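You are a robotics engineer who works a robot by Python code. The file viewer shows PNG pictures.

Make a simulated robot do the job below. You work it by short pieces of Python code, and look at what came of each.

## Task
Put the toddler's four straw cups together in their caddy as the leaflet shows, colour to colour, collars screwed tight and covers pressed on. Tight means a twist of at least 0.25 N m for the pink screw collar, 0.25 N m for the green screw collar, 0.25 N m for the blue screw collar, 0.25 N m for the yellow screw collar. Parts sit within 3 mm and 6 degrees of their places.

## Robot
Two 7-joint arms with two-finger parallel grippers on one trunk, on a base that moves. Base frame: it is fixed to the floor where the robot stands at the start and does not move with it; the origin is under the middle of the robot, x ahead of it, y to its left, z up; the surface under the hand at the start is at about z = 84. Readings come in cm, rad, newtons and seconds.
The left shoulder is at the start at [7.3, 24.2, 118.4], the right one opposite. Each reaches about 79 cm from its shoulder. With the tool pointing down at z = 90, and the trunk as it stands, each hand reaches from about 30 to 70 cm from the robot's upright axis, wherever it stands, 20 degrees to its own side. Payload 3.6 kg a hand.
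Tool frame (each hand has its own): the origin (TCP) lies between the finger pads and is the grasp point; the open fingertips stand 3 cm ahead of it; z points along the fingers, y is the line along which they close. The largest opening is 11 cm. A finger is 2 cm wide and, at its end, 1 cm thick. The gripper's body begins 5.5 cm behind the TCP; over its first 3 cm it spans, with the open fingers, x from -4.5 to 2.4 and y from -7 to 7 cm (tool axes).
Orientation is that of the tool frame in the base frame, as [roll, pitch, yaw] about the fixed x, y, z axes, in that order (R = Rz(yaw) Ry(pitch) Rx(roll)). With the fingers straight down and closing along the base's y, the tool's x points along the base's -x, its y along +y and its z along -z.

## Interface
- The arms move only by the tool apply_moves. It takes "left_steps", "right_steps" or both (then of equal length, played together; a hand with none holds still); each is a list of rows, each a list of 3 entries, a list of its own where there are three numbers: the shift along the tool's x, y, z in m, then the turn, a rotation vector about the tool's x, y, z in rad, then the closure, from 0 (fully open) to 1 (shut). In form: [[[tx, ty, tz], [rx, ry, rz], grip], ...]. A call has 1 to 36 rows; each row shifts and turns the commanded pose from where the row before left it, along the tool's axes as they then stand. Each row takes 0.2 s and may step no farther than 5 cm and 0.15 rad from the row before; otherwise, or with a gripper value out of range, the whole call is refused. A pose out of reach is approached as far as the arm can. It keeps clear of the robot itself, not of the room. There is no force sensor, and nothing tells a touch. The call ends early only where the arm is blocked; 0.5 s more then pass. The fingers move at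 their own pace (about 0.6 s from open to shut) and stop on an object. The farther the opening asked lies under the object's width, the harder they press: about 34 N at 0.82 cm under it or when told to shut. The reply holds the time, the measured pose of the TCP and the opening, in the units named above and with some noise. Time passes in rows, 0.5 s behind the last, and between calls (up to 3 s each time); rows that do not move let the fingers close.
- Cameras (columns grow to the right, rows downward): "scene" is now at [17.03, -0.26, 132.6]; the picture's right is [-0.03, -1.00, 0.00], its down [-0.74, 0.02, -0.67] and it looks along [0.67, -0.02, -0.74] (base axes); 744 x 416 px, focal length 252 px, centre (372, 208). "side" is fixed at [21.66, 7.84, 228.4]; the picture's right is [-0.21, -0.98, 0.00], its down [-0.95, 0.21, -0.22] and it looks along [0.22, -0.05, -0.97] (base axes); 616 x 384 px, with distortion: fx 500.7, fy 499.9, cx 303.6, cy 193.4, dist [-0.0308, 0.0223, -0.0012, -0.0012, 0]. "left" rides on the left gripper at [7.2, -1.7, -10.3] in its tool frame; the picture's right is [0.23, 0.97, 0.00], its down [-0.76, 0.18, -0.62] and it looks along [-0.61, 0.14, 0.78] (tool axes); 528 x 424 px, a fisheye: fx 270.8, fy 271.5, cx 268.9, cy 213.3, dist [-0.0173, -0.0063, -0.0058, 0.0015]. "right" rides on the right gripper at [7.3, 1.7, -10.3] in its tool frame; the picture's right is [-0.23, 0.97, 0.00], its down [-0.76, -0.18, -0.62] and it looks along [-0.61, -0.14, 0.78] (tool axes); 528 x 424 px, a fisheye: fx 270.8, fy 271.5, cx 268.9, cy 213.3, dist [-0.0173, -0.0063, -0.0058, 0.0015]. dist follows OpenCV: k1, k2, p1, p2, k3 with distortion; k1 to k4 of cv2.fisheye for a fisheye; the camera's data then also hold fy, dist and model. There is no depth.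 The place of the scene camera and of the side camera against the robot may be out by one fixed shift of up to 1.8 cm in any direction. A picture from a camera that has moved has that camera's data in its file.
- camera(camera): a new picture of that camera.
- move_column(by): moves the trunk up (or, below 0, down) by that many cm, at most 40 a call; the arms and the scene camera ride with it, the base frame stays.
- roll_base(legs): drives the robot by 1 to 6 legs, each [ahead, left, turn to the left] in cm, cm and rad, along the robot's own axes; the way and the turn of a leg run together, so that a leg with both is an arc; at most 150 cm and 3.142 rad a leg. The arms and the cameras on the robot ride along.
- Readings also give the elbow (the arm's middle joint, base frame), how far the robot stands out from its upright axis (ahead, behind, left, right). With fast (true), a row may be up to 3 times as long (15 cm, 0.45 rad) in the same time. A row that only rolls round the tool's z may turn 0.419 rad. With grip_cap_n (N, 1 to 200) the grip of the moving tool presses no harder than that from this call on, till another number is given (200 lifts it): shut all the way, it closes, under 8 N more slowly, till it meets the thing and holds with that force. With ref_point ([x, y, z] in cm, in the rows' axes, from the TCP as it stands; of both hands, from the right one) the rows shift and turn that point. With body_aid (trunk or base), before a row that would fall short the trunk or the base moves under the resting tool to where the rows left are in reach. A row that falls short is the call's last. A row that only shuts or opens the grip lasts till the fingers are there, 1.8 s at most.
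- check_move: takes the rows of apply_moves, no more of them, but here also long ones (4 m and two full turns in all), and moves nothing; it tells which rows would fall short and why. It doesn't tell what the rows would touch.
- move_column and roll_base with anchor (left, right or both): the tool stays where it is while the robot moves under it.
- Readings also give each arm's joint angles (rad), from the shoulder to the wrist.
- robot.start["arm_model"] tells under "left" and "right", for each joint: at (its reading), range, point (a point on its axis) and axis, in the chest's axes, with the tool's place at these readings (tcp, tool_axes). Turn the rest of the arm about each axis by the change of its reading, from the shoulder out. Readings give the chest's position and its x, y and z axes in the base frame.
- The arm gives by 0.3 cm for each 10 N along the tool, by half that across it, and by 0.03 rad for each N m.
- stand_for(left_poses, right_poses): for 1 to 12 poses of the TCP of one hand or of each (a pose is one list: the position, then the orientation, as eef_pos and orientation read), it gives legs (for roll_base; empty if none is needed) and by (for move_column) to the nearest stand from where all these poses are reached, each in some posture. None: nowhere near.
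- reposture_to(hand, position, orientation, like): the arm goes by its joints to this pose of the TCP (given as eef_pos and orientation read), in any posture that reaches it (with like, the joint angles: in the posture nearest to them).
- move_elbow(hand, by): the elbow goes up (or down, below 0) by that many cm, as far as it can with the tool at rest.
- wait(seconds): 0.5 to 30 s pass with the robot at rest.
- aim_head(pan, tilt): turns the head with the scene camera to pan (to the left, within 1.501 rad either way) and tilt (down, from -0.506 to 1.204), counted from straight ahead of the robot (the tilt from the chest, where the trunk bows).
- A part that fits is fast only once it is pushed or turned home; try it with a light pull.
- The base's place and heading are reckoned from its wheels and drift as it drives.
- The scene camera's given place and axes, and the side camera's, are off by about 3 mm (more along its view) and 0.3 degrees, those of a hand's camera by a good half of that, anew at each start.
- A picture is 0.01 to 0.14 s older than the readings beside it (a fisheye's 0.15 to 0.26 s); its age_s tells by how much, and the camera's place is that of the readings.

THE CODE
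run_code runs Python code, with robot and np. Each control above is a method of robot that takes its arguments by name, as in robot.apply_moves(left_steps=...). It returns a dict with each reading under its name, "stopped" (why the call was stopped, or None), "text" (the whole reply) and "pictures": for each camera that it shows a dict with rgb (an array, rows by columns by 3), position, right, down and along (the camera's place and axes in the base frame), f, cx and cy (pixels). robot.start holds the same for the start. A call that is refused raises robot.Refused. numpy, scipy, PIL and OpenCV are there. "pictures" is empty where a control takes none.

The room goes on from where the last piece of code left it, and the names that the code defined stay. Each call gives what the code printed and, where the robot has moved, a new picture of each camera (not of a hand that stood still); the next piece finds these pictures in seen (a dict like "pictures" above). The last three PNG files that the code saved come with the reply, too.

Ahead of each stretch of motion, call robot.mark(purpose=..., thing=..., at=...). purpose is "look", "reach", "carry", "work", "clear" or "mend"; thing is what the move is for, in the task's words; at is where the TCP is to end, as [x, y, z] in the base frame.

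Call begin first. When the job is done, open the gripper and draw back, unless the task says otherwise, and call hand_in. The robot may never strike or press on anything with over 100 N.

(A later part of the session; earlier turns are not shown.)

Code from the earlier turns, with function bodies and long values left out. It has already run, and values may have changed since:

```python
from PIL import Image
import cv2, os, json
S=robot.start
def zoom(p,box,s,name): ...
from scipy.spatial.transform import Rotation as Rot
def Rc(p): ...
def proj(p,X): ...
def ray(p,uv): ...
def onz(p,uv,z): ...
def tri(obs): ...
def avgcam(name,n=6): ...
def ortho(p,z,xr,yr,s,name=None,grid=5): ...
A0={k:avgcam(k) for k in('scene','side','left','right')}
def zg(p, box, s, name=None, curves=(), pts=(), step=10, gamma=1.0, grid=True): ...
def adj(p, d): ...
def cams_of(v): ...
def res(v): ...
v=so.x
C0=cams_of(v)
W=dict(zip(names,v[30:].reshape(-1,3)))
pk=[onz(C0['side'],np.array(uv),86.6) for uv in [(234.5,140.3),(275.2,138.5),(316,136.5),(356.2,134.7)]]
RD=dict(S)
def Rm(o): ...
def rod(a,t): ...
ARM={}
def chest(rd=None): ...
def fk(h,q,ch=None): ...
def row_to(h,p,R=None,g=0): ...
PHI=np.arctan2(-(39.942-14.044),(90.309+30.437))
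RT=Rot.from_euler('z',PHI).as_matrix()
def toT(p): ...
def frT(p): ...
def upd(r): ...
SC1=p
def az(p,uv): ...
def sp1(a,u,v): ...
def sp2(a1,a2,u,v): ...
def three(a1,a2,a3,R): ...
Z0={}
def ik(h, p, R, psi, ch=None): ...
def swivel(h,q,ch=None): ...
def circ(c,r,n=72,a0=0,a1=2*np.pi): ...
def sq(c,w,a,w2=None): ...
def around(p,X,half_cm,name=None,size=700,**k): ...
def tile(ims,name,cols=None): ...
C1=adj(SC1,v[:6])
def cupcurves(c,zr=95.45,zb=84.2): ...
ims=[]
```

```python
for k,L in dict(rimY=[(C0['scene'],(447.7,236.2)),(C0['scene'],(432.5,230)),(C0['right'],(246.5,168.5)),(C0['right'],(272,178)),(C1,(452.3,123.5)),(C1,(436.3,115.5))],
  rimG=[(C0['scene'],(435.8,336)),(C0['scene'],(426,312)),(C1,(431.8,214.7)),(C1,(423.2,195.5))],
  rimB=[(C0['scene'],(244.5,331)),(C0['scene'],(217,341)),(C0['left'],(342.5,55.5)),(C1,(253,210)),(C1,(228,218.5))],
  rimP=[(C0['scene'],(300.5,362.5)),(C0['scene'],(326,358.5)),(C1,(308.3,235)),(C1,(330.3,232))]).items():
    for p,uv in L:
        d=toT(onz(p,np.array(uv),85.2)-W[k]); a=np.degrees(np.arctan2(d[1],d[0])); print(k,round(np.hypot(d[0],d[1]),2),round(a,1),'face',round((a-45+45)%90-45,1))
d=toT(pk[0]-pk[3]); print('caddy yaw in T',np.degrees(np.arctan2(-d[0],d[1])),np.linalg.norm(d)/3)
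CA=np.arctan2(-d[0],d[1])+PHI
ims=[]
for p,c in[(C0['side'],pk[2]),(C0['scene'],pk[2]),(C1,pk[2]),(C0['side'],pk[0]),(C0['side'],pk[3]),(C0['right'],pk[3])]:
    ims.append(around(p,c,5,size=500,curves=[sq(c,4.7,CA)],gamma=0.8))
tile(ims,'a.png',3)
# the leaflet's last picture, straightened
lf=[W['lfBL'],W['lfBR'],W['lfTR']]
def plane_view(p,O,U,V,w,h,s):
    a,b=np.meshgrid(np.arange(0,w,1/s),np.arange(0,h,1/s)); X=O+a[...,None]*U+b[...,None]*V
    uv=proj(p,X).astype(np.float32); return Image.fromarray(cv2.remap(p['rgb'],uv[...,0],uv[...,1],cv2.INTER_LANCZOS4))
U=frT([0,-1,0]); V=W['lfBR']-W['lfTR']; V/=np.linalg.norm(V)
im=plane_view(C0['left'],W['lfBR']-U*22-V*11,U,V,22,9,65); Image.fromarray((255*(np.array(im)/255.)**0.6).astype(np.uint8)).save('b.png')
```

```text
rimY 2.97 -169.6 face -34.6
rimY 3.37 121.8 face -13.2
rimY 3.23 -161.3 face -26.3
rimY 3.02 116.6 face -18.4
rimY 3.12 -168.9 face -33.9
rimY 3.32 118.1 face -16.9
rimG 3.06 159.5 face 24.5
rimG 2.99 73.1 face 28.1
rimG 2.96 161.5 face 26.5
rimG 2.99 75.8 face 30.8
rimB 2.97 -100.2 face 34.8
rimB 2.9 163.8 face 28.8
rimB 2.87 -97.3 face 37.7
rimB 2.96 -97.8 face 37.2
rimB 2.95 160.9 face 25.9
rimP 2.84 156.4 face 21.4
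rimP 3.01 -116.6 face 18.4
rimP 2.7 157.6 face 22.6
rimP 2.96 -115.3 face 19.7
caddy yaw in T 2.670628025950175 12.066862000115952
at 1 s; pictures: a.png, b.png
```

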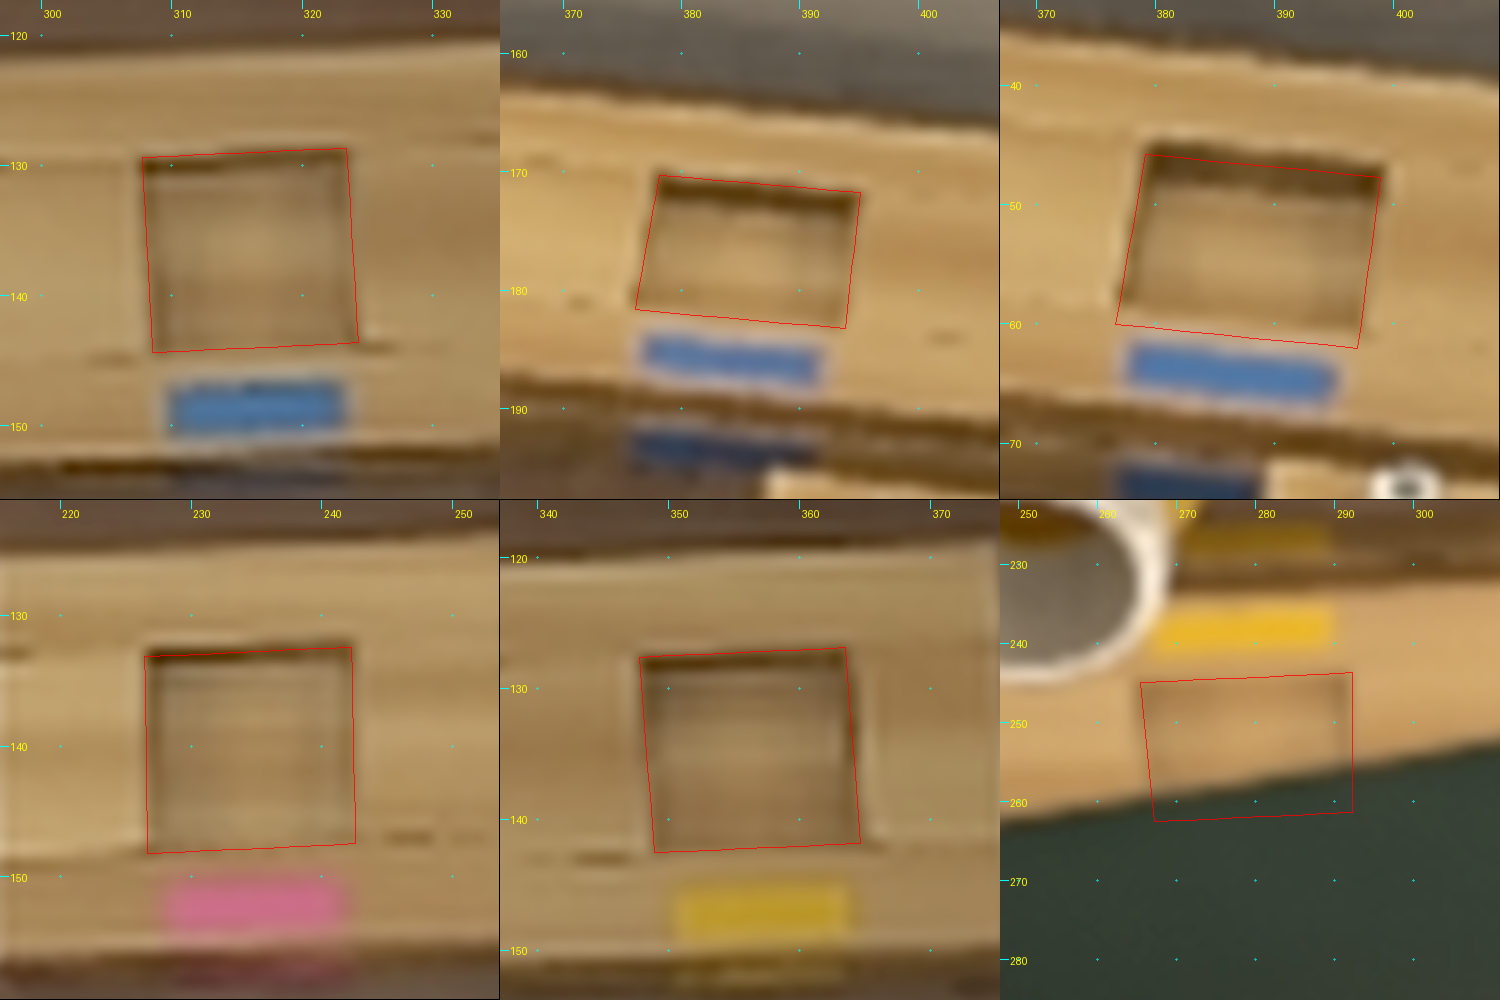

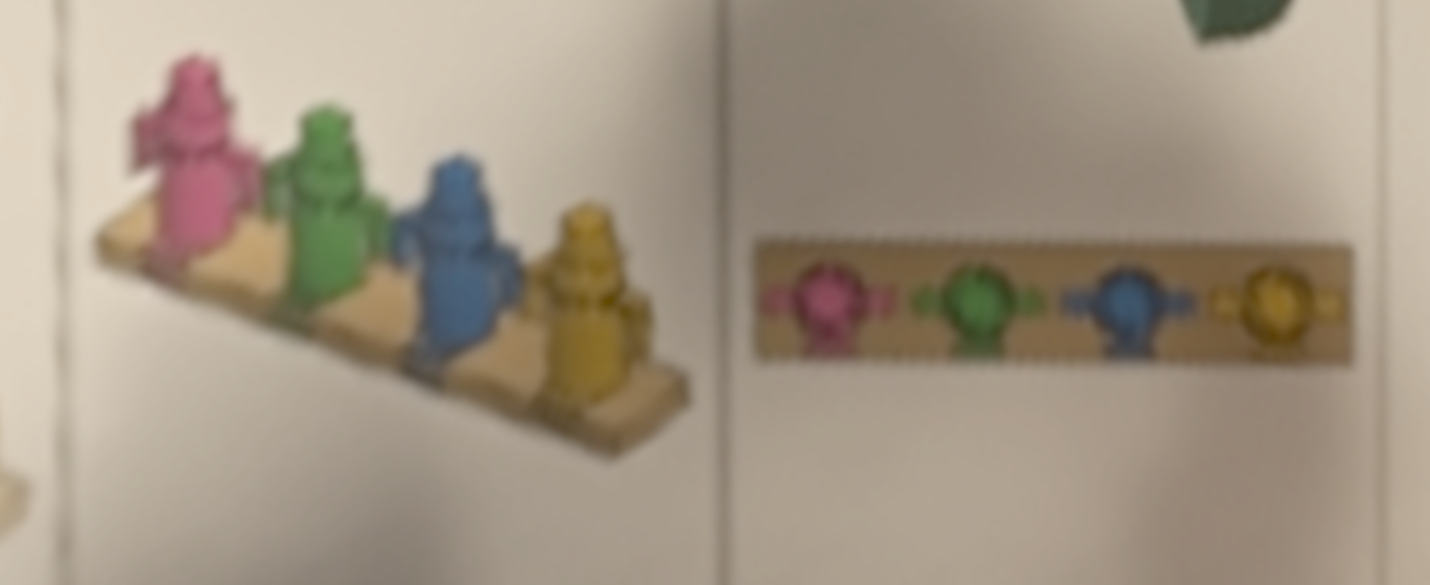

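```python
import time
print({k:(v if k!='pictures' else '') for k,v in robot.check_move(right_steps=[row_to('right',[40,-14,105])]).items()})
ZT=84.2
PK={k:toT(p) for k,p in zip('PGBY',pk)}
OB={}   # obstacles in table axes
def box(c,hs,R=np.eye(3)): return ('b',np.array(c,float),np.array(hs,float),R)
def cyl(xy,r,z0,z1): return ('c',np.array([xy[0],xy[1],(z0+z1)/2]),r,(z1-z0)/2)
a=np.arctan2(110.4-84.3,49.05-33.8)
OB['leaflet']=box([(33.8+49.05)/2+.15,32.5,(84.3+110.4)/2],[15.15,21.3,0.25],Rot.from_euler('y',-a).as_matrix())
OB['leafbase']=box([44,32.5,84.4],[10.3,21.3,0.25])
OB['rack']=box([40.1,4.15,89.2],[14.6,2.5,5.0])
OB['table']=box([49,34.8,79.2],[29,62,5.0])
OB['wallB']=box([90.2,0,100],[10,200,200]); OB['wallR']=box([0,-53.5,100],[200,10,200])
OB['caddy']=box([68.6,14.75,85.4],[4.7,24.2,1.2],Rot.from_euler('z',np.radians(2.7)).as_matrix())
for i in '1234': OB['s'+i]=cyl(toT(W['s'+i]),0.6,94,97.7); OB['d'+i]=cyl(toT(W['s'+i]),2.2,94,94.7)
for k in 'PGBY':
    OB['cup'+k]=cyl(toT(W['rim'+k]),2.85,ZT,95.6); OB['col'+k]=cyl(toT(W['col'+k]),2.7,ZT,86.8); OB['cov'+k]=cyl(toT(W['cov'+k]),1.9,ZT,86.9)
HYAW=dict(G=87,Y=99,B=2,P=-33)
for k in 'PGBY': OB['h'+k]=box(list(toT(W['h'+k])[:2])+[86.3],[5.6,0.9,2.1],Rot.from_euler('z',np.radians(HYAW[k])).as_matrix()); OB['hr'+k]=cyl(toT(W['h'+k]),2.9,87.7,88.4)
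def sdf(o,P):
    if o[0]=='b':
        q=np.abs((P-o[1])@o[3])-o[2]
    else:
        d=P-o[1]; q=np.stack([np.hypot(d[:,0],d[:,1])-o[2],np.abs(d[:,2])-o[3]],1)
    return np.linalg.norm(np.maximum(q,0),axis=1)+np.minimum(q.max(1),0)
def hand_sph(h,w):
    s=1 if h=='right' else -1; L=[]
    for sy in(1,-1):
        for z in np.arange(-5.5,2.6,1.0):
            t=0.5 if z>0 else 0.8
            for x in(-0.5,0.5): L.append([x,sy*(w/2+t),z,t])
    for x in(-3,-1,1):
        for y in np.linspace(-5.5,5.5,7):
            for z in(-7,-9.5): L.append([x,y,z,1.55])
    L+=[[0,0,-12.5,4.3],[8.2,1.9*s,-11.5,2.4],[5.5,1.2*s,-13,1.3]]
    return np.array(L)
def spheres(h,q,ch,w=8,held=None):
    p,R,pts,ax=fk(h,q,ch); Hs=hand_sph(h,w)
    A=[np.c_[np.linspace(pts[1],pts[3],8),np.full(8,4.6)],np.c_[np.linspace(pts[3],pts[5],10),np.r_[4.6,4.2,[3.7]*6,4.3,4.9]],np.c_[pts[6:7],[4.6]],np.c_[Hs[:,:3]@R.T+p,Hs[:,3]]]
    n=[len(x) for x in A]; lab=['upper']*n[0]+['fore']*n[1]+['wrist']+['finger']*36+['hand']*(n[3]-39)+['hand','cam','cam']
    if held is not None: A.append(np.c_[held[:,:3]@R.T+p,held[:,3]]); lab+=['held']*len(held)
    return np.concatenate(A),lab
def clear(Sp,lab,skip=(),only=None):
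    best=(99,'','')
    m=np.ones(len(Sp),bool) if only is None else np.array([l in only for l in lab]); idx=np.where(m)[0]
    for k,o in OB.items():
        if k in skip: continue
        d=sdf(o,Sp[m,:3])-Sp[m,3]; i=d.argmin()
        if d[i]<best[0]: best=(round(float(d[i]),2),k,lab[idx[i]])
    return best
def Rdown(al):
    a=np.radians(al); return np.array([[np.cos(a),np.sin(a),0],[np.sin(a),-np.cos(a),0],[0,0,-1.]]).T
def stand_ch(x,y,th,z=118.66,pitch=0.148):
    Rz=Rot.from_euler('z',np.radians(th)).as_matrix(); return np.array([x,y,0])+Rz@[37*np.sin(pitch),0,z],Rz@Rot.from_euler('y',pitch).as_matrix()
def scan(h,p,al,ch,psis=range(-30,121,15)):
    out=[]
    for ps in psis:
        qs=[q for q in ik(h,p,Rdown(al),np.radians(ps),ch) if q[5]>0 and q[1]<np.pi/2]
        if not qs: out.append('   - '); continue
        Sp,lab=spheres(h,qs[0],ch); out.append('%5.1f'%clear(Sp,lab,only=('upper','fore','wrist'))[0])
    t,R=ch; sh=t+R@Z0[h][2][1]
    return 'd=%.1f '%np.linalg.norm(np.array(p)+[0,0,19]-sh)+''.join(out)
def xy(k): return list(toT(W[k])[:2])
TR=[('pk'+k,list(PK[k][:2])+[z]) for k in 'YBG' for z in(93.5,112)]+[(k,xy(k)+[z]) for k,z in[('rimY',92.5),('hY',91),('hB',91),('s4',98),('s3',98),('s3',110),('colY',87.5),('covB',87.6),('covY',87.6),('covG',87.6)]]
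TL=[('pk'+k,list(PK[k][:2])+[z]) for k in 'PGB' for z in(93.5,112)]+[(k,xy(k)+[z]) for k,z in[('hP',91),('colP',87.5),('covP',87.6),('s2',98),('s2',110),('s1',98)]]
for st in[(0,14,35),(4,14,30)]:
    print('R',st)
    for k,p in TR: print('%6s'%k,p[2],scan('right',p,90,stand_ch(*st)))
for st in[(0,14,-35),(4,14,-30)]:
    print('L',st)
    for k,p in TL: print('%6s'%k,p[2],scan('left',p,-90,stand_ch(*st)))
```

```text
{'stopped': None, 'text': 'every row is in reach', 'every row is in reach': '', 'pictures': ''}
R (0, 14, 35)
   pkY 93.5 d=49.9   5.9   -    -    -    -    -    -   5.9  5.8  5.8   - 
   pkY 112 d=51.1   5.9  5.9   -    -    -    -    -   5.8  5.8  5.8   - 
   pkB 93.5 d=50.4   6.4   -    -    -    -    -   6.4  6.4  6.4  6.4   - 
   pkB 112 d=51.6   6.4   -    -    -    -    -   6.4  6.4  6.4  6.4   - 
   pkG 93.5 d=53.6    -    -    -    -    -   7.0  7.0  7.0  6.5  5.5  4.4
   pkG 112 d=54.8   7.0   -    -    -    -   7.0  7.0  7.0  7.0  7.0   - 
  rimY 92.5 d=37.0   5.8  5.8  5.8   -    -    -    -    -   5.8  5.8   - 
    hY 91 d=31.6   9.8  9.8  9.8   -    -    -    -    -    -   8.1   - 
    hB 91 d=50.8   9.7  9.7  9.7   -    -    -    -    -   9.7  9.7  9.7
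    s4 98 d=30.9   2.5   -    -    -    -    -    -    -   2.5  2.5   - 
    s3 98 d=24.4    -    -    -    -    -    -    -    -   4.1  4.1   - 
    s3 110 d=26.6    -    -    -    -    -    -    -    -    -  11.1   - 
  colY 87.5 d=29.7   3.7  3.7   -    -    -    -    -    -   3.7  3.7   - 
  covB 87.6 d=47.7   5.3  5.3   -    -    -    -    -   5.3  5.3  5.3   - 
  covY 87.6 d=55.8   2.3   -    -    -    -    -   2.3  2.3  2.3  2.3  2.3
  covG 87.6 d=28.8   8.8  8.8   -    -    -    -    -    -    -   8.8   - 
R (4, 14, 30)
   pkY 93.5 d=47.3   5.9   -    -    -    -    -   5.9  5.9  5.8  5.8   - 
   pkY 112 d=48.6   5.9  5.9   -    -    -    -    -   5.8  5.8  5.8   - 
   pkB 93.5 d=48.3    -    -    -    -    -    -   6.4  6.4  6.4  6.4   - 
   pkB 112 d=49.6   6.4   -    -    -    -    -   6.4  6.4  6.4  6.4   - 
   pkG 93.5 d=52.1    -    -    -    -    -   7.0  7.0  7.0  7.0  7.0   - 
   pkG 112 d=53.3    -    -    -    -    -   7.0  7.0  7.0  7.0  7.0   - 
  rimY 92.5 d=34.3   5.8  5.8   -    -    -    -    -    -   5.8  5.8   - 
    hY 91 d=28.7   9.8  9.8  9.8   -    -    -    -    -    -   6.5   - 
    hB 91 d=47.8   9.7  9.7  9.7   -    -    -    -    -   8.8  9.7   - 
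    s4 98 d=28.8    -    -    -    -    -    -    -   2.5  2.5  2.5   - 
    s3 98 d=22.4    -    -    -    -    -    -    -    -    -    -    - 
    s3 110 d=24.7    -    -    -    -    -    -    -    -  11.1 11.1   - 
  colY 87.5 d=27.1   3.7   -    -    -    -    -    -    -   3.7  3.7   - 
  covB 87.6 d=44.9   5.3  5.3   -    -    -    -    -   5.3  5.3  5.3   - 
  covY 87.6 d=53.0   2.3   -    -    -    -    -   2.3  2.3  2.3  2.3  2.3
  covG 87.6 d=26.1   8.8  8.8   -    -    -    -    -    -    -   8.8   - 
L (0, 14, -35)
   pkP 93.5 d=48.3   7.5   -    -    -    -    -    -   4.0  0.4 -3.2   - 
   pkP 112 d=49.6   7.5  7.5   -    -    -    -    -    -   7.5  6.3   - 
   pkG 93.5 d=49.5   7.0   -    -    -    -    -   7.0  4.4  0.1 -3.5   - 
   pkG 112 d=50.8   7.0   -    -    -    -    -    -   7.0  7.0  5.8   - 
   pkB 93.5 d=53.6    -    -    -    -    -   6.4  6.4  3.9  0.6 -2.8 -3.5
   pkB 112 d=54.7   6.4   -    -    -    -   6.4  6.4  6.4  6.4  6.4   - 
    hP 91 d=48.8   7.5  7.5  7.1  6.5  5.6   -    -    -  -1.9 -3.3   - 
  colP 87.5 d=40.4   2.3   -    -    -    -    -    -  -0.9 -3.5 -3.5   - 
  covP 87.6 d=41.0   3.3  3.3   -    -    -    -    -    -  -3.5 -2.9   - 
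    s2 98 d=30.5    -    -    -    -   9.0  9.0  9.0  7.8  2.8 -3.6   - 
    s2 110 d=32.2    -    -    -    -  15.0 15.0 15.0 14.0  8.7  3.3   - 
    s1 98 d=27.1    -    -    -   9.2  9.2  9.2  9.2  8.9  2.6 -4.2   - 
L (4, 14, -30)
   pkP 93.5 d=45.7   7.5   -    -    -    -    -    -   4.6  0.2 -3.2   - 
   pkP 112 d=47.0   7.5  7.5   -    -    -    -    -   7.5  7.5  5.4   - 
   pkG 93.5 d=47.4    -    -    -    -    -    -   7.0  4.8  0.5 -3.8   - 
   pkG 112 d=48.7   7.0   -    -    -    -    -   7.0  7.0  7.0  5.3   - 
   pkB 93.5 d=52.0    -    -    -    -    -   6.4  6.4  3.9  0.6 -2.8   - 
   pkB 112 d=53.1    -    -    -    -    -   6.4  6.4  6.4  6.4  5.8   - 
    hP 91 d=45.8   8.4  8.3  8.0   -    -    -    -    -  -1.9 -3.5   - 
  colP 87.5 d=38.3    -    -    -    -    -    -   2.3  0.3 -3.5 -3.9   - 
  covP 87.6 d=38.3   3.7   -    -    -    -    -    -  -1.9 -3.0 -3.8   - 
    s2 98 d=30.7    -    -    -   9.0  9.0  9.0  9.0  7.4  2.5 -3.0   - 
    s2 110 d=32.4    -    -    -    -  15.0 15.0 15.0 13.0  8.4  3.1   - 
    s1 98 d=28.0    -    -   9.2  9.2  9.2  9.2  9.2  8.5  2.6 -3.4   -
at 1 s; pictures: scene, side
```

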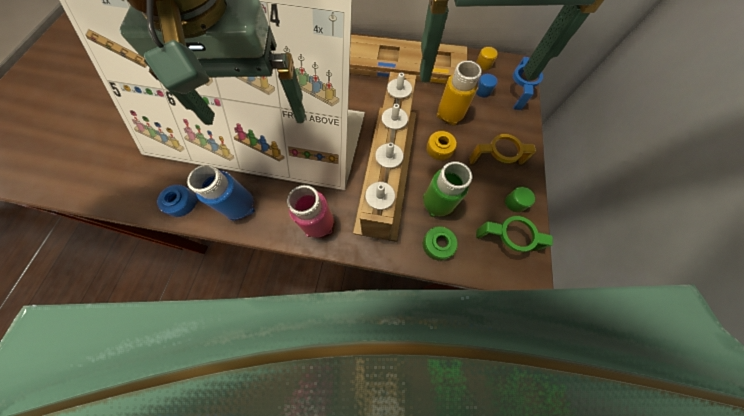

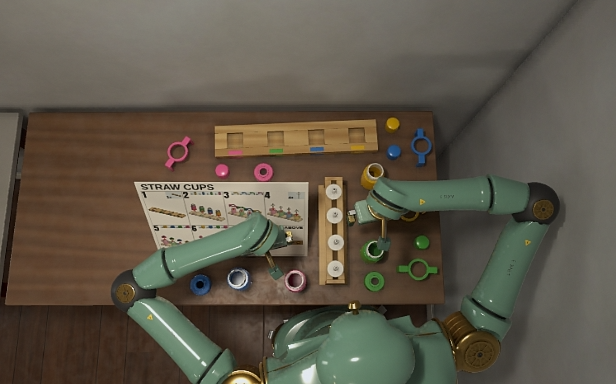

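```python
import re
def probe(x,z):
    t=robot.check_move(right_steps=[row_to('right',[x,-24.3,z],Rdown(90))])['text']
    if 'every row' in t or 'another posture' in t: return 0
    m=re.search(r'in reach with the trunk moved by (-?[\d.]+)',t)
    return float(m.group(1)) if m else None
t0=time.time()
for z in(99,125,140):
    print(z,[(x,probe(x,z)) for x in np.arange(64 if z==99 else 44 if z==140 else 56,69 if z==99 else 65,1.0).tolist()],time.time()-t0)
```

```text
99 [(64.0, 0), (65.0, 0), (66.0, 0), (67.0, 0), (68.0, -5.0)] 0.7428634166717529
125 [(56.0, 0), (57.0, 0), (58.0, 0), (59.0, 0), (60.0, 0), (61.0, 0), (62.0, 0), (63.0, 10.0), (64.0, None)] 2.2346479892730713
140 [(44.0, 0), (45.0, 0), (46.0, 0), (47.0, 0), (48.0, 0), (49.0, 0), (50.0, 0), (51.0, 10.0), (52.0, 15.0), (53.0, 15.0), (54.0, 5.0), (55.0, 20.0), (56.0, 10.0), (57.0, 15.0), (58.0, 15.0), (59.0, 20.0), (60.0, 25.0), (61.0, 25.0), (62.0, 35.0), (63.0, None), (64.0, None)] 6.881575345993042
at 1 s; pictures: scene, side
```

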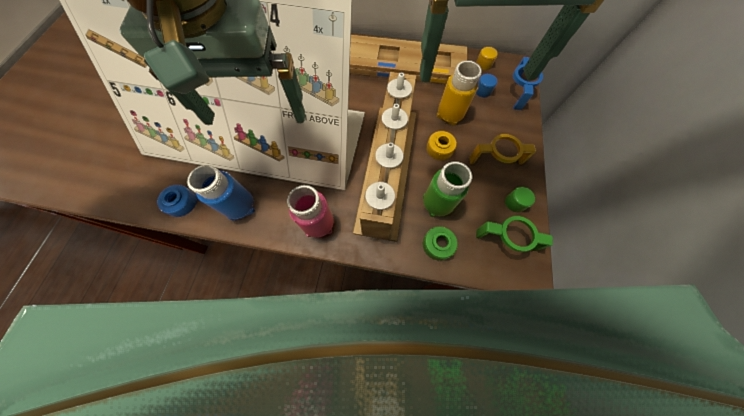

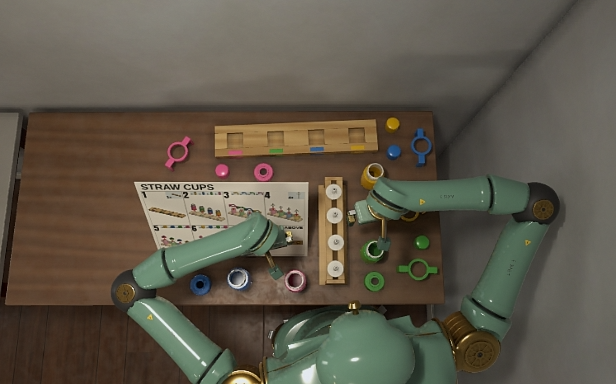

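```python
def pitch_of(z): return float(np.interp(z-118.66,[0,10,15,20,30],[0.148,0.08,0.052,0.03,0.005]))
def st_ch(x,y,th,z): return stand_ch(x,y,th,z,pitch_of(z))
for st in[(2,14,40,130),(6,14,30,130)]:
    print('R',st)
    for k,p in TR: print('%6s %5.1f'%(k,p[2]),scan('right',p,90,st_ch(*st)))
for st in[(2,14,-40,130),(6,14,-30,130),(6,14,-35,135)]:
    print('L',st)
    for k,p in TL: print('%6s %5.1f'%(k,p[2]),scan('left',p,-90,st_ch(*st)))
```

```text
R (2, 14, 40, 130)
   pkY  93.5 d=51.4   5.9   -    -    -    -    -   5.9  5.9  5.9  5.9  5.9
   pkY 112.0 d=48.4   5.9  5.9   -    -    -    -    -    -   5.8  5.8   - 
   pkB  93.5 d=51.9    -    -    -    -    -   6.4  6.4  6.4  6.4  6.4  6.4
   pkB 112.0 d=48.9   6.4   -    -    -    -    -    -   6.4  6.4  6.4   - 
   pkG  93.5 d=55.1    -    -    -    -    -   7.0  7.0  7.0  7.0  6.3  4.5
   pkG 112.0 d=52.2   7.0   -    -    -    -    -   7.0  7.0  7.0  7.0   - 
  rimY  92.5 d=39.7    -    -    -    -    -    -    -   5.8  5.8  5.8   - 
    hY  91.0 d=35.6   9.8  9.8   -    -    -    -    -    -   8.0  9.8   - 
    hB  91.0 d=52.9   9.7   -    -    -    -    -   9.7  9.7  9.7  9.7  9.7
    s4  98.0 d=32.4    -    -    -    -    -    -    -   2.5  2.5  2.5   - 
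    s3  98.0 d=26.5    -    -    -    -    -    -    -   4.1  4.1  4.1   - 
    s3 110.0 d=23.2    -    -    -    -    -    -    -    -    -    -    - 
  colY  87.5 d=35.0    -    -    -    -    -    -   3.7  3.7  3.7   -    - 
  covB  87.6 d=50.8    -    -    -    -    -   5.3  5.3  5.3  5.3  5.3  5.3
  covY  87.6 d=58.3    -    -    -    -   2.3  2.3  2.3  2.3  2.3  2.3  2.3
  covG  87.6 d=34.5   8.8  8.8   -    -    -    -    -    -   8.8   -    - 
R (6, 14, 30, 130)
   pkY  93.5 d=50.5    -    -    -    -    -    -   5.9  5.9  5.9  5.9  5.9
   pkY 112.0 d=47.4   5.9   -    -    -    -    -    -   5.8  5.8  5.8   - 
   pkB  93.5 d=51.7    -    -    -    -    -   6.4  6.4  6.4  6.4  6.4  6.4
   pkB 112.0 d=48.7    -    -    -    -    -    -   6.4  6.4  6.4  6.4   - 
   pkG  93.5 d=55.5    -    -    -    -    -   7.0  7.0  7.0  7.0  7.0  5.3
   pkG 112.0 d=52.7    -    -    -    -    -   7.0  7.0  7.0  7.0  7.0   - 
  rimY  92.5 d=38.5    -    -    -    -    -    -    -   5.8  5.8  5.8   - 
    hY  91.0 d=33.6   9.8   -    -   9.8  9.8   -    -    -   5.1  7.6   - 
    hB  91.0 d=50.9   9.7   -    -    -    -    -   9.7  9.7  9.7  9.7  9.7
    s4  98.0 d=32.2    -    -    -    -    -    -   2.5  2.5  2.5  2.5   - 
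    s3  98.0 d=26.6    -    -    -    -    -    -    -   4.1  4.1  4.1   - 
    s3 110.0 d=23.2    -    -    -    -    -    -    -    -    -    -    - 
  colY  87.5 d=34.0    -    -    -    -    -    -   3.7  3.7  3.7   -    - 
  covB  87.6 d=49.2    -    -    -    -    -   5.3  5.3  5.3  5.3  5.3  5.3
  covY  87.6 d=56.8    -    -    -    -    -   2.3  2.3  2.3  2.3  2.3  2.3
  covG  87.6 d=32.4    -   8.8   -    -    -    -    -    -   7.7   -    - 
L (2, 14, -40, 130)
   pkP  93.5 d=49.9   7.5   -    -    -    -    -   7.5  7.3  4.4  1.4 -1.1
   pkP 112.0 d=46.8   7.5  7.5  7.5   -    -    -    -    -   7.5  7.5   - 
   pkG  93.5 d=51.1    -    -    -    -    -    -   7.0  7.0  5.3  1.6 -1.6
   pkG 112.0 d=48.0   7.0   -    -    -    -    -    -   7.0  7.0  7.0   - 
   pkB  93.5 d=55.0    -    -    -    -    -   6.4  6.4  6.4  5.8  2.6 -0.2
   pkB 112.0 d=52.2   6.4   -    -    -    -    -   6.4  6.4  6.4  6.4   - 
    hP  91.0 d=51.1   8.9   -    -    -    -    -   4.5  2.7  0.9 -1.0 -2.4
  colP  87.5 d=44.2    -    -    -    -    -    -   2.5  1.0 -1.4 -3.6   - 
  covP  87.6 d=44.6    -    -    -    -    -    -   1.1 -0.5 -2.8 -3.5   - 
    s2  98.0 d=32.5    -    -    -    -    -   9.0  9.0  9.0  6.8  1.4   - 
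    s2 110.0 d=29.8    -    -    -    -    -  15.0 15.0 15.0 14.3  7.7   - 
    s1  98.0 d=29.6    -    -    -    -    -   9.2  9.2  9.2  7.0  1.1   - 
L (6, 14, -30, 130)
   pkP  93.5 d=48.9    -    -    -    -    -    -   7.5  7.5  4.8  1.3 -1.8
   pkP 112.0 d=45.7   7.5   -    -    -    -    -    -   7.5  7.5  7.5   - 
   pkG  93.5 d=50.8    -    -    -    -    -   7.0  7.0  7.0  5.7  1.6 -1.7
   pkG 112.0 d=47.7   7.0   -    -    -    -    -   7.0  7.0  7.0  7.0   - 
   pkB  93.5 d=55.4    -    -    -    -    -   6.4  6.4  6.4  6.0  3.0  0.0
   pkB 112.0 d=52.6    -    -    -    -    -   6.4  6.4  6.4  6.4  6.4   - 
    hP  91.0 d=49.1   9.1   -    -    -    -    -   5.0  3.0  0.9 -1.3 -2.7
  colP  87.5 d=43.8    -    -    -    -    -    -   3.2  1.8 -0.7 -3.2   - 
  covP  87.6 d=43.4    -    -    -    -    -    -   1.8 -0.0 -2.4 -3.7   - 
    s2  98.0 d=34.5    -    -    -    -   9.0  9.0  9.0  9.0  6.7  1.7   - 
    s2 110.0 d=32.1    -    -    -  15.0 15.0 15.0 15.0 15.0 14.3  8.0   - 
    s1  98.0 d=32.1    -    -    -    -   9.2  9.2  9.2  9.2  7.2  1.4   - 
L (6, 14, -35, 135)
   pkP  93.5 d=50.2    -    -    -    -    -   7.5  7.5  7.5  6.3  3.4  0.8
   pkP 112.0 d=45.1   7.5  7.5   -    -    -    -    -   7.5  7.5  7.5   - 
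   pkG  93.5 d=51.8    -    -    -    -    -   7.0  7.0  7.0  7.0  4.2  1.0
   pkG 112.0 d=46.9   7.0   -    -    -    -    -   7.0  7.0  7.0  7.0   - 
   pkB  93.5 d=56.2    -    -    -    -    -   6.4  6.4  6.4  6.4  5.6  3.0
   pkB 112.0 d=51.6    -    -    -    -    -   6.4  6.4  6.4  6.4  6.4   - 
    hP  91.0 d=51.0    -    -    -    -    -   7.0  5.7  3.9  2.1  0.3 -1.4
  colP  87.5 d=45.9    -    -    -    -    -   3.9  3.4  2.2  0.1 -2.5   - 
  covP  87.6 d=45.8    -    -    -    -    -   3.4  2.1  0.6 -1.5 -3.3   - 
    s2  98.0 d=35.7    -    -    -    -    -   9.0  9.0  9.0  7.8  4.4   - 
    s2 110.0 d=31.5    -    -    -    -  15.0 15.0 15.0 15.0 15.0 10.2   - 
    s1  98.0 d=33.5    -    -    -    -    -   9.2  9.2  9.2  9.1  4.2   -
at 1 s; pictures: none, as the robot has not moved
```

```python
from scipy.spatial.transform import Slerp
# world (table axes) <-> reported frame; COR takes up the wheels' drift
COR=np.zeros(3)
def Rz(a): return Rot.from_euler('z',a).as_matrix()
def w_of(p): return toT(p)@Rz(COR[2]).T+[COR[0],COR[1],0]
def b_of(p): return frT((np.asarray(p,float)-[COR[0],COR[1],0])@Rz(COR[2]))
def Rw_of(R): return Rz(COR[2])@RT.T@R
def chT():
    t,R=chest(); return w_of(t),Rw_of(R)
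def pose(h): return w_of(RD[h+'_eef_pos']),Rw_of(Rm(RD[h+'_orientation']))
def alpha(R): return np.degrees(np.arctan2(R[1,0],R[0,0]))
def camT(p):
    q=dict(p); q['position']=w_of(p['position'])
    for k in('right','down','along'): q[k]=Rw_of(np.asarray(p[k]))
    return q
GR={'left':0.,'right':0.}; HELD={'left':None,'right':None}
def g_of(w): return float(np.clip(1-w/11.,0,1))
def dense(h,wps,start=None):
    # wps: (pos, alpha unwrapped or None, blend radius[, speed factor]); returns dense poses with a cost per step
    p0,R0=start or pose(h); a0=alpha(R0); E0=Rot.from_matrix(R0@Rdown(a0).T).as_rotvec()
    P=[np.r_[p0,a0,E0]]; B=[0]; V=[1]
    for w in wps:
        al=P[-1][3] if w[1] is None else w[1]
        tilt=w[4] if len(w)>4 else np.zeros(3)
        P.append(np.r_[w[0],al,tilt]); B.append(w[2] if len(w)>2 else 0); V.append(w[3] if len(w)>3 else 1)
    P=np.array(P); out=[P[0]]; vs=[V[1]]; cur=P[0]
    for i in range(1,len(P)):
        if i<len(P)-1 and B[i]>0:
            l1=np.linalg.norm(P[i,:3]-P[i-1,:3])+1e-9; l2=np.linalg.norm(P[i+1,:3]-P[i,:3])+1e-9
            A=P[i]+(P[i-1]-P[i])*min(.5,B[i]/l1); Cc=P[i]+(P[i+1]-P[i])*min(.5,B[i]/l2)
            out+=list(np.linspace(cur,A,40)[1:]); vs+=[V[i]]*39
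            for t in np.linspace(0,1,30)[1:]: out.append((1-t)**2*A+2*t*(1-t)*P[i]+t*t*Cc); vs.append(V[i]*(1-t)+V[i+1]*t)
            cur=Cc
        else: out+=list(np.linspace(cur,P[i],40)[1:]); vs+=[V[i]]*39; cur=P[i]
    D=np.array(out); d=np.diff(D,axis=0)
    c=np.maximum(np.linalg.norm(d[:,:3],axis=1)/4.6,np.hypot(np.radians(d[:,3]),np.linalg.norm(d[:,4:],axis=1))/0.142)/np.array(vs[1:])
    return D,np.r_[0,np.cumsum(c+1e-9)]
def prof(n):
    w=np.ones(n); k=min(3,n//2)
    for i in range(k): w[i]=w[-1-i]=(i+1)/(k+1)
    return w
def nrows(c):
    n=1
    while prof(n).sum()<c[-1]*1.01: n+=1
    return n
def sample(D,c,n):
    s=np.cumsum(prof(n)); s=s/s[-1]*c[-1]
    X=np.stack([np.interp(s,c,D[:,j]) for j in range(7)],1)
    return [(x[:3],Rot.from_rotvec(x[4:]).as_matrix()@Rdown(x[3])) for x in X]
def rows_of(h,poses,grips,start=None):
    p,R=start or pose(h); rows=[]
    for (p2,R2),g in zip(poses,grips):
        rows.append([(R.T@(p2-p)/100).tolist(),Rot.from_matrix(R.T@R2).as_rotvec().tolist(),float(g)]); p,R=p2,R2
    return rows
WJ=np.ones(7)
def track(h,q,poses,ch,W_=None):
    q=np.array(q,float); out=[]; Wt=WJ if W_ is None else W_; rg=ARM[h]['rg']
    for p2,R2 in poses:
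        for it in range(6):
            p,R,pts,ax=fk(h,q,ch); e=np.r_[(p2-p)/100,Rot.from_matrix(R2@R.T).as_rotvec()]
            J=np.r_[np.cross(ax,(p-pts)/100).T,ax.T]; w=Wt.copy()
            for _ in range(2):
                dq=w*(J.T@np.linalg.solve((J*w)@J.T+1e-6*np.eye(6),e*(0.5 if it<1 else 1)))
                bad=((q+dq>rg[:,1]-.02)&(dq>0))|((q+dq<rg[:,0]+.02)&(dq<0))
                if not bad.any(): break
                w[bad]=1e-5
            q=q+dq
        out.append(q.copy())
    return out
def plan(mv,skip=(),show=True,nmin=1):
    # mv: {hand: dict(w=waypoints, g=opening wanted or None, at=share of the way where the fingers begin)}
    DD={h:dense(h,m['w']) for h,m in mv.items()}; n=max([nrows(c) for D,c in DD.values()]+[nmin]); out={}; ch=chT(); SP={}
    for h,m in mv.items():
        ps=sample(*DD[h],n); g=[GR[h] if m.get('g') is None or i<m.get('at',0)*n else g_of(m['g']) for i in range(n)]
        qs=track(h,RD[h+'_joint angles'],ps,ch); out[h]=dict(poses=ps,rows=rows_of(h,ps,g),g=g[-1],qs=qs)
        if show:
            ws=[RD[h+'_gripper_width'] if gg==GR[h] else 11*(1-gg) for gg in g]
            SP[h]=[spheres(h,q,ch,w,HELD[h]) for q,w in zip(qs,ws)]
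            for only in[('upper','fore','wrist'),('hand','cam'),('finger',),('held',)]:
                if only==('held',) and HELD[h] is None: continue
                cl=[clear(s,l,skip,only) for s,l in SP[h]]; i=int(np.argmin([c[0] for c in cl])); print(' ',h,cl[i],'row',i+1,'of',n)
            print(' ',h,'q end',qs[-1],'swivel',[int(np.degrees(swivel(h,q,ch))) for q in qs[::max(1,n//6)]+qs[-1:]],'miss %.2f'%np.linalg.norm(fk(h,qs[-1],ch)[0]-ps[-1][0]))
    if show:
        for h in ARM:
            if h not in SP: SP[h]=[spheres(h,RD[h+'_joint angles'],ch,RD[h+'_gripper_width'],HELD[h])]*n
        print('  arm to arm %.1f'%min((np.linalg.norm(a[0][:,None,:3]-b[0][None,:,:3],axis=2)-a[0][:,3:]-b[0][:,3]).min() for a,b in zip(SP['left'],SP['right'])))
        print('  check:',robot.check_move(**{h+'_steps':o['rows'][:36] for h,o in out.items()})['text'])
    return out
LOG=[]
def run(pl,**kw):
    n=len(next(iter(pl.values()))['rows']); q0={h:RD[h+'_joint angles'] for h in pl}; ch0=chT()
    for i in range(0,n,36):
        r=upd(robot.apply_moves(**{h+'_steps':o['rows'][i:i+36] for h,o in pl.items()},**kw))
        if r['stopped']: print('STOPPED',r['stopped']); break
    for h,o in pl.items():
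        GR[h]=o['g']; p,R=pose(h); pt,Rt=o['poses'][-1]; q=RD[h+'_joint angles']
        LOG.append((h,q0[h],o['poses'],ch0,q))
        print(h,'at',p,'al %.1f'%alpha(R),'err',p-pt,np.degrees(Rot.from_matrix(R@Rt.T).as_rotvec()).round(2),'w',RD[h+'_gripper_width'],'q',q,'sw %.0f'%np.degrees(swivel(h,q,chT())))
    return r
def mark(purpose,thing,p): robot.mark(purpose=purpose,thing=thing,at=[round(float(x),1) for x in b_of(p)])
for h in ARM: print(h,pose(h)[0],alpha(pose(h)[1]))
cP=toT(W['rimP']); cG=toT(W['rimG'])
pl=plan({'left':dict(w=[([cP[0],cP[1],102],-69.5)],g=8.2,at=.3),'right':dict(w=[([cG[0],cG[1],103],27.5-360)],g=8.2,at=.3)})
```

```text
left [ 34.637  22.381 104.02 ] -167.92837634087056
right [ 40.909  -4.624 109.71 ] -167.92837634087056
  left (11.42, 'leaflet', 'wrist') row 1 of 24
  left (7.55, 'leaflet', 'hand') row 3 of 24
  left (3.68, 'cupP', 'finger') row 21 of 24
  left q end [ 1.44   0.454 -1.212  2.43  -2.518  2.464 -0.449] swivel [93, 95, 97, 100, 104, 107, 108] miss 0.00
  right (4.27, 'wallR', 'upper') row 21 of 24
  right (11.57, 'leaflet', 'hand') row 2 of 24
  right (4.71, 'cupG', 'finger') row 24 of 24
  right q end [ 1.848  0.71  -1.556  2.393 -2.044  1.904  0.802] swivel [75, 77, 78, 81, 83, 86, 87] miss 0.00
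  arm to arm 5.0
  check: every row is in reach
at 1 s; pictures: scene, side
```

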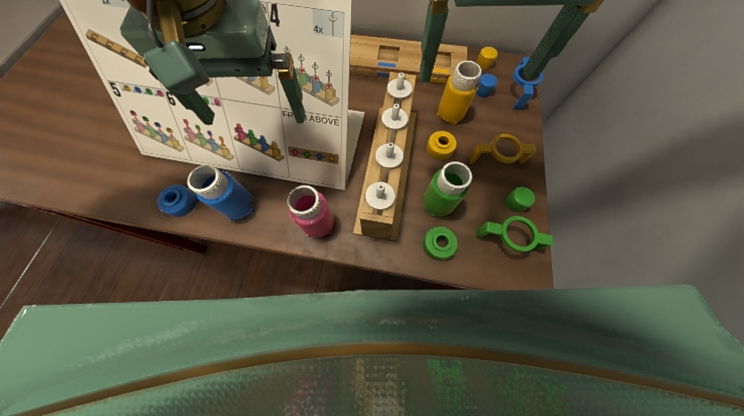

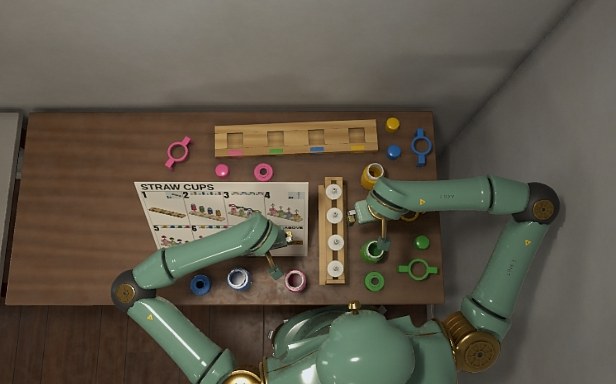

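```python
mark('reach','pink cup and green cup',[cP[0],cP[1],102])
r=run(pl); print(r['text'])
def snap(name,n=3):
    q=camT(avgcam(name,n)); q.pop('all'); q['name']=name
    if name in ARM: q['tool']=pose(name); q['w']=RD[name+'_gripper_width']
    return q
L1=snap('left'); R1=snap('right')
```

```text
left at [ 26.387  14.445 101.95 ] al -69.5 err [ 0.117 -0.256 -0.05 ] [0.14 0.27 0.02] w 8.21 q [1.504, 0.461, -1.274, 2.423, -2.416, 2.344, -0.356] sw 105
right at [ 34.233  -6.444 103.11 ] al 27.5 err [-0.096 -0.035  0.11 ] [ 0.02  0.4  -0.04] w 8.2 q [1.838, 0.716, -1.543, 2.395, -2.047, 1.918, 0.794] sw 88
time_s: 6.3
left_eef_pos: [28.83, 8.59, 101.95]
left_orientation: [3.138, 0.004, -1.424]
left_gripper_width: 8.21
left_joint angles: [1.504, 0.461, -1.274, 2.423, -2.416, 2.344, -0.356]
left_elbow: [35.85, 35.87, 112.99]
right_eef_pos: [32.12, -13.48, 103.11]
right_orientation: [-3.138, 0.006, 0.268]
right_gripper_width: 8.2
right_joint angles: [1.838, 0.716, -1.543, 2.395, -2.047, 1.918, 0.794]
right_elbow: [32.66, -42.27, 121.71]
left joints allow a turn about the tool's z of: [2.967, -3.665]
right joints allow a turn about the tool's z of: [2.793, -3.84]
trunk travel left (down, up): [-30.0, 46.3]
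robot x, y, heading: [-0.14, -0.37, -0.005]
stands out: [42.3, 27.8, 42.5, 48.6]
chest position: [5.3, 0.01, 118.74]
chest axes: [[0.9891, 0.0, -0.1473], [0.0, 1.0, 0.0001], [0.1473, -0.0001, 0.9891]]
head pan, tilt: [-0.03, 1.199]
at 6 s; pictures: scene, right, left, side
```

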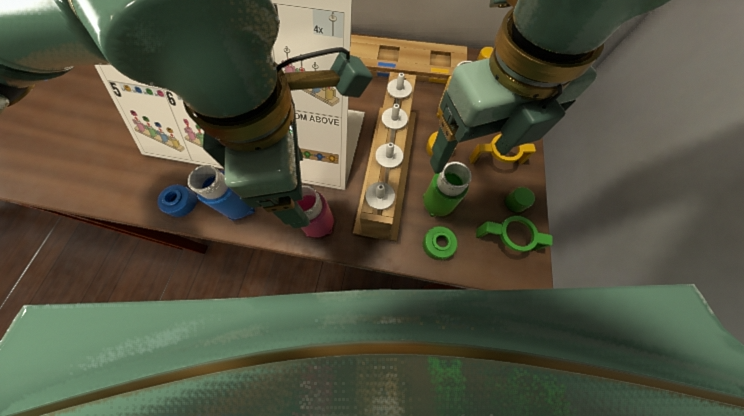

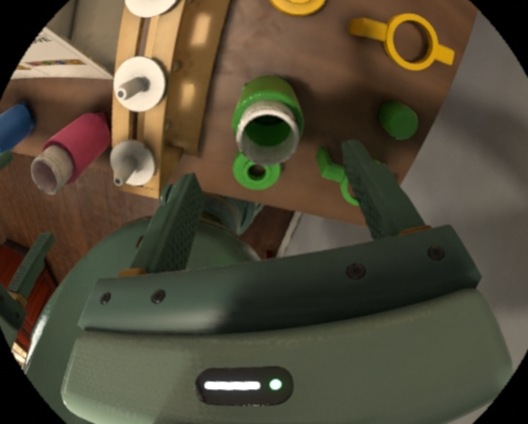

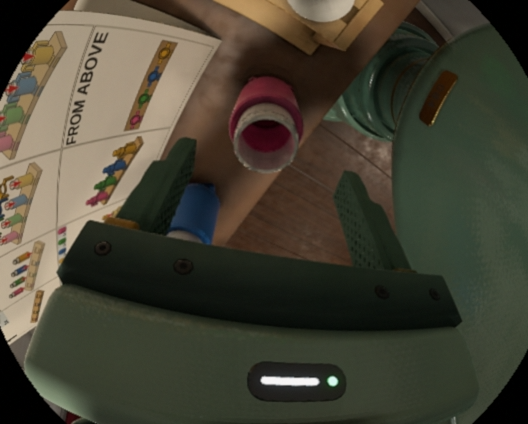

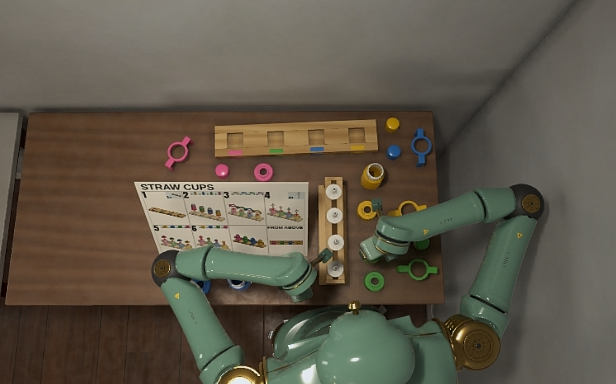

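```python
zg(L1,(300,0,528,300),4,'a.png',gamma=0.5,step=20)
zg(R1,(0,170,330,400),4,'b.png',gamma=0.5,step=20)
for p,uvs in[(L1,[(440,52),(410,90),(396,130),(393,170),(396,220),(410,260)]),(R1,[(250,252),(225,228),(145,218),(100,245),(55,300)])]:
    print(p['position'])
    for uv in uvs: print(uv,[frT(onz(p,np.array(uv,float),z)).round(1).tolist() for z in(100,92,84,76)])
tile([around(L1,[cP[0],cP[1],90],6,size=750,curves=cupcurves(cP,95.6),gamma=0.6),around(R1,[cG[0],cG[1],90],6,size=750,curves=cupcurves(cG,95.6),gamma=0.6)],'c.png')
```

```text
[ 30.493   8.32  112.22 ]
(440, 52) [[23.9, -1.6, 100.0], [18.8, -3.8, 92.0], [13.8, -5.9, 84.0], [8.7, -8.1, 76.0]]
(410, 90) [[24.3, 1.2, 100.0], [19.6, 0.8, 92.0], [14.9, 0.4, 84.0], [10.2, 0.1, 76.0]]
(396, 130) [[23.9, 3.4, 100.0], [18.8, 4.5, 92.0], [13.8, 5.6, 84.0], [8.8, 6.6, 76.0]]
(393, 170) [[22.6, 5.5, 100.0], [16.8, 7.9, 92.0], [10.9, 10.3, 84.0], [5.1, 12.8, 76.0]]
(396, 220) [[20.1, 8.4, 100.0], [12.6, 12.7, 92.0], [5.0, 17.0, 84.0], [-2.5, 21.4, 76.0]]
(410, 260) [[16.1, 11.1, 100.0], [5.9, 17.3, 92.0], [-4.2, 23.4, 84.0], [-14.4, 29.6, 76.0]]
[ 41.561  -4.658 113.35 ]
(250, 252) [[25.3, -12.4, 100.0], [16.7, -12.0, 92.0], [8.1, -11.5, 84.0], [-0.5, -11.0, 76.0]]
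(225, 228) [[27.5, -10.8, 100.0], [20.3, -9.3, 92.0], [13.0, -7.8, 84.0], [5.8, -6.3, 76.0]]
(145, 218) [[28.2, -5.1, 100.0], [21.3, -0.2, 92.0], [14.4, 4.7, 84.0], [7.5, 9.6, 76.0]]
(100, 245) [[25.0, 0.3, 100.0], [16.2, 8.4, 92.0], [7.4, 16.5, 84.0], [-1.4, 24.7, 76.0]]
(55, 300) [[12.6, 14.9, 100.0], [-3.6, 31.8, 92.0], [-19.8, 48.7, 84.0], [-36.0, 65.6, 76.0]]
at 6 s; pictures: a.png, b.png, c.png
```

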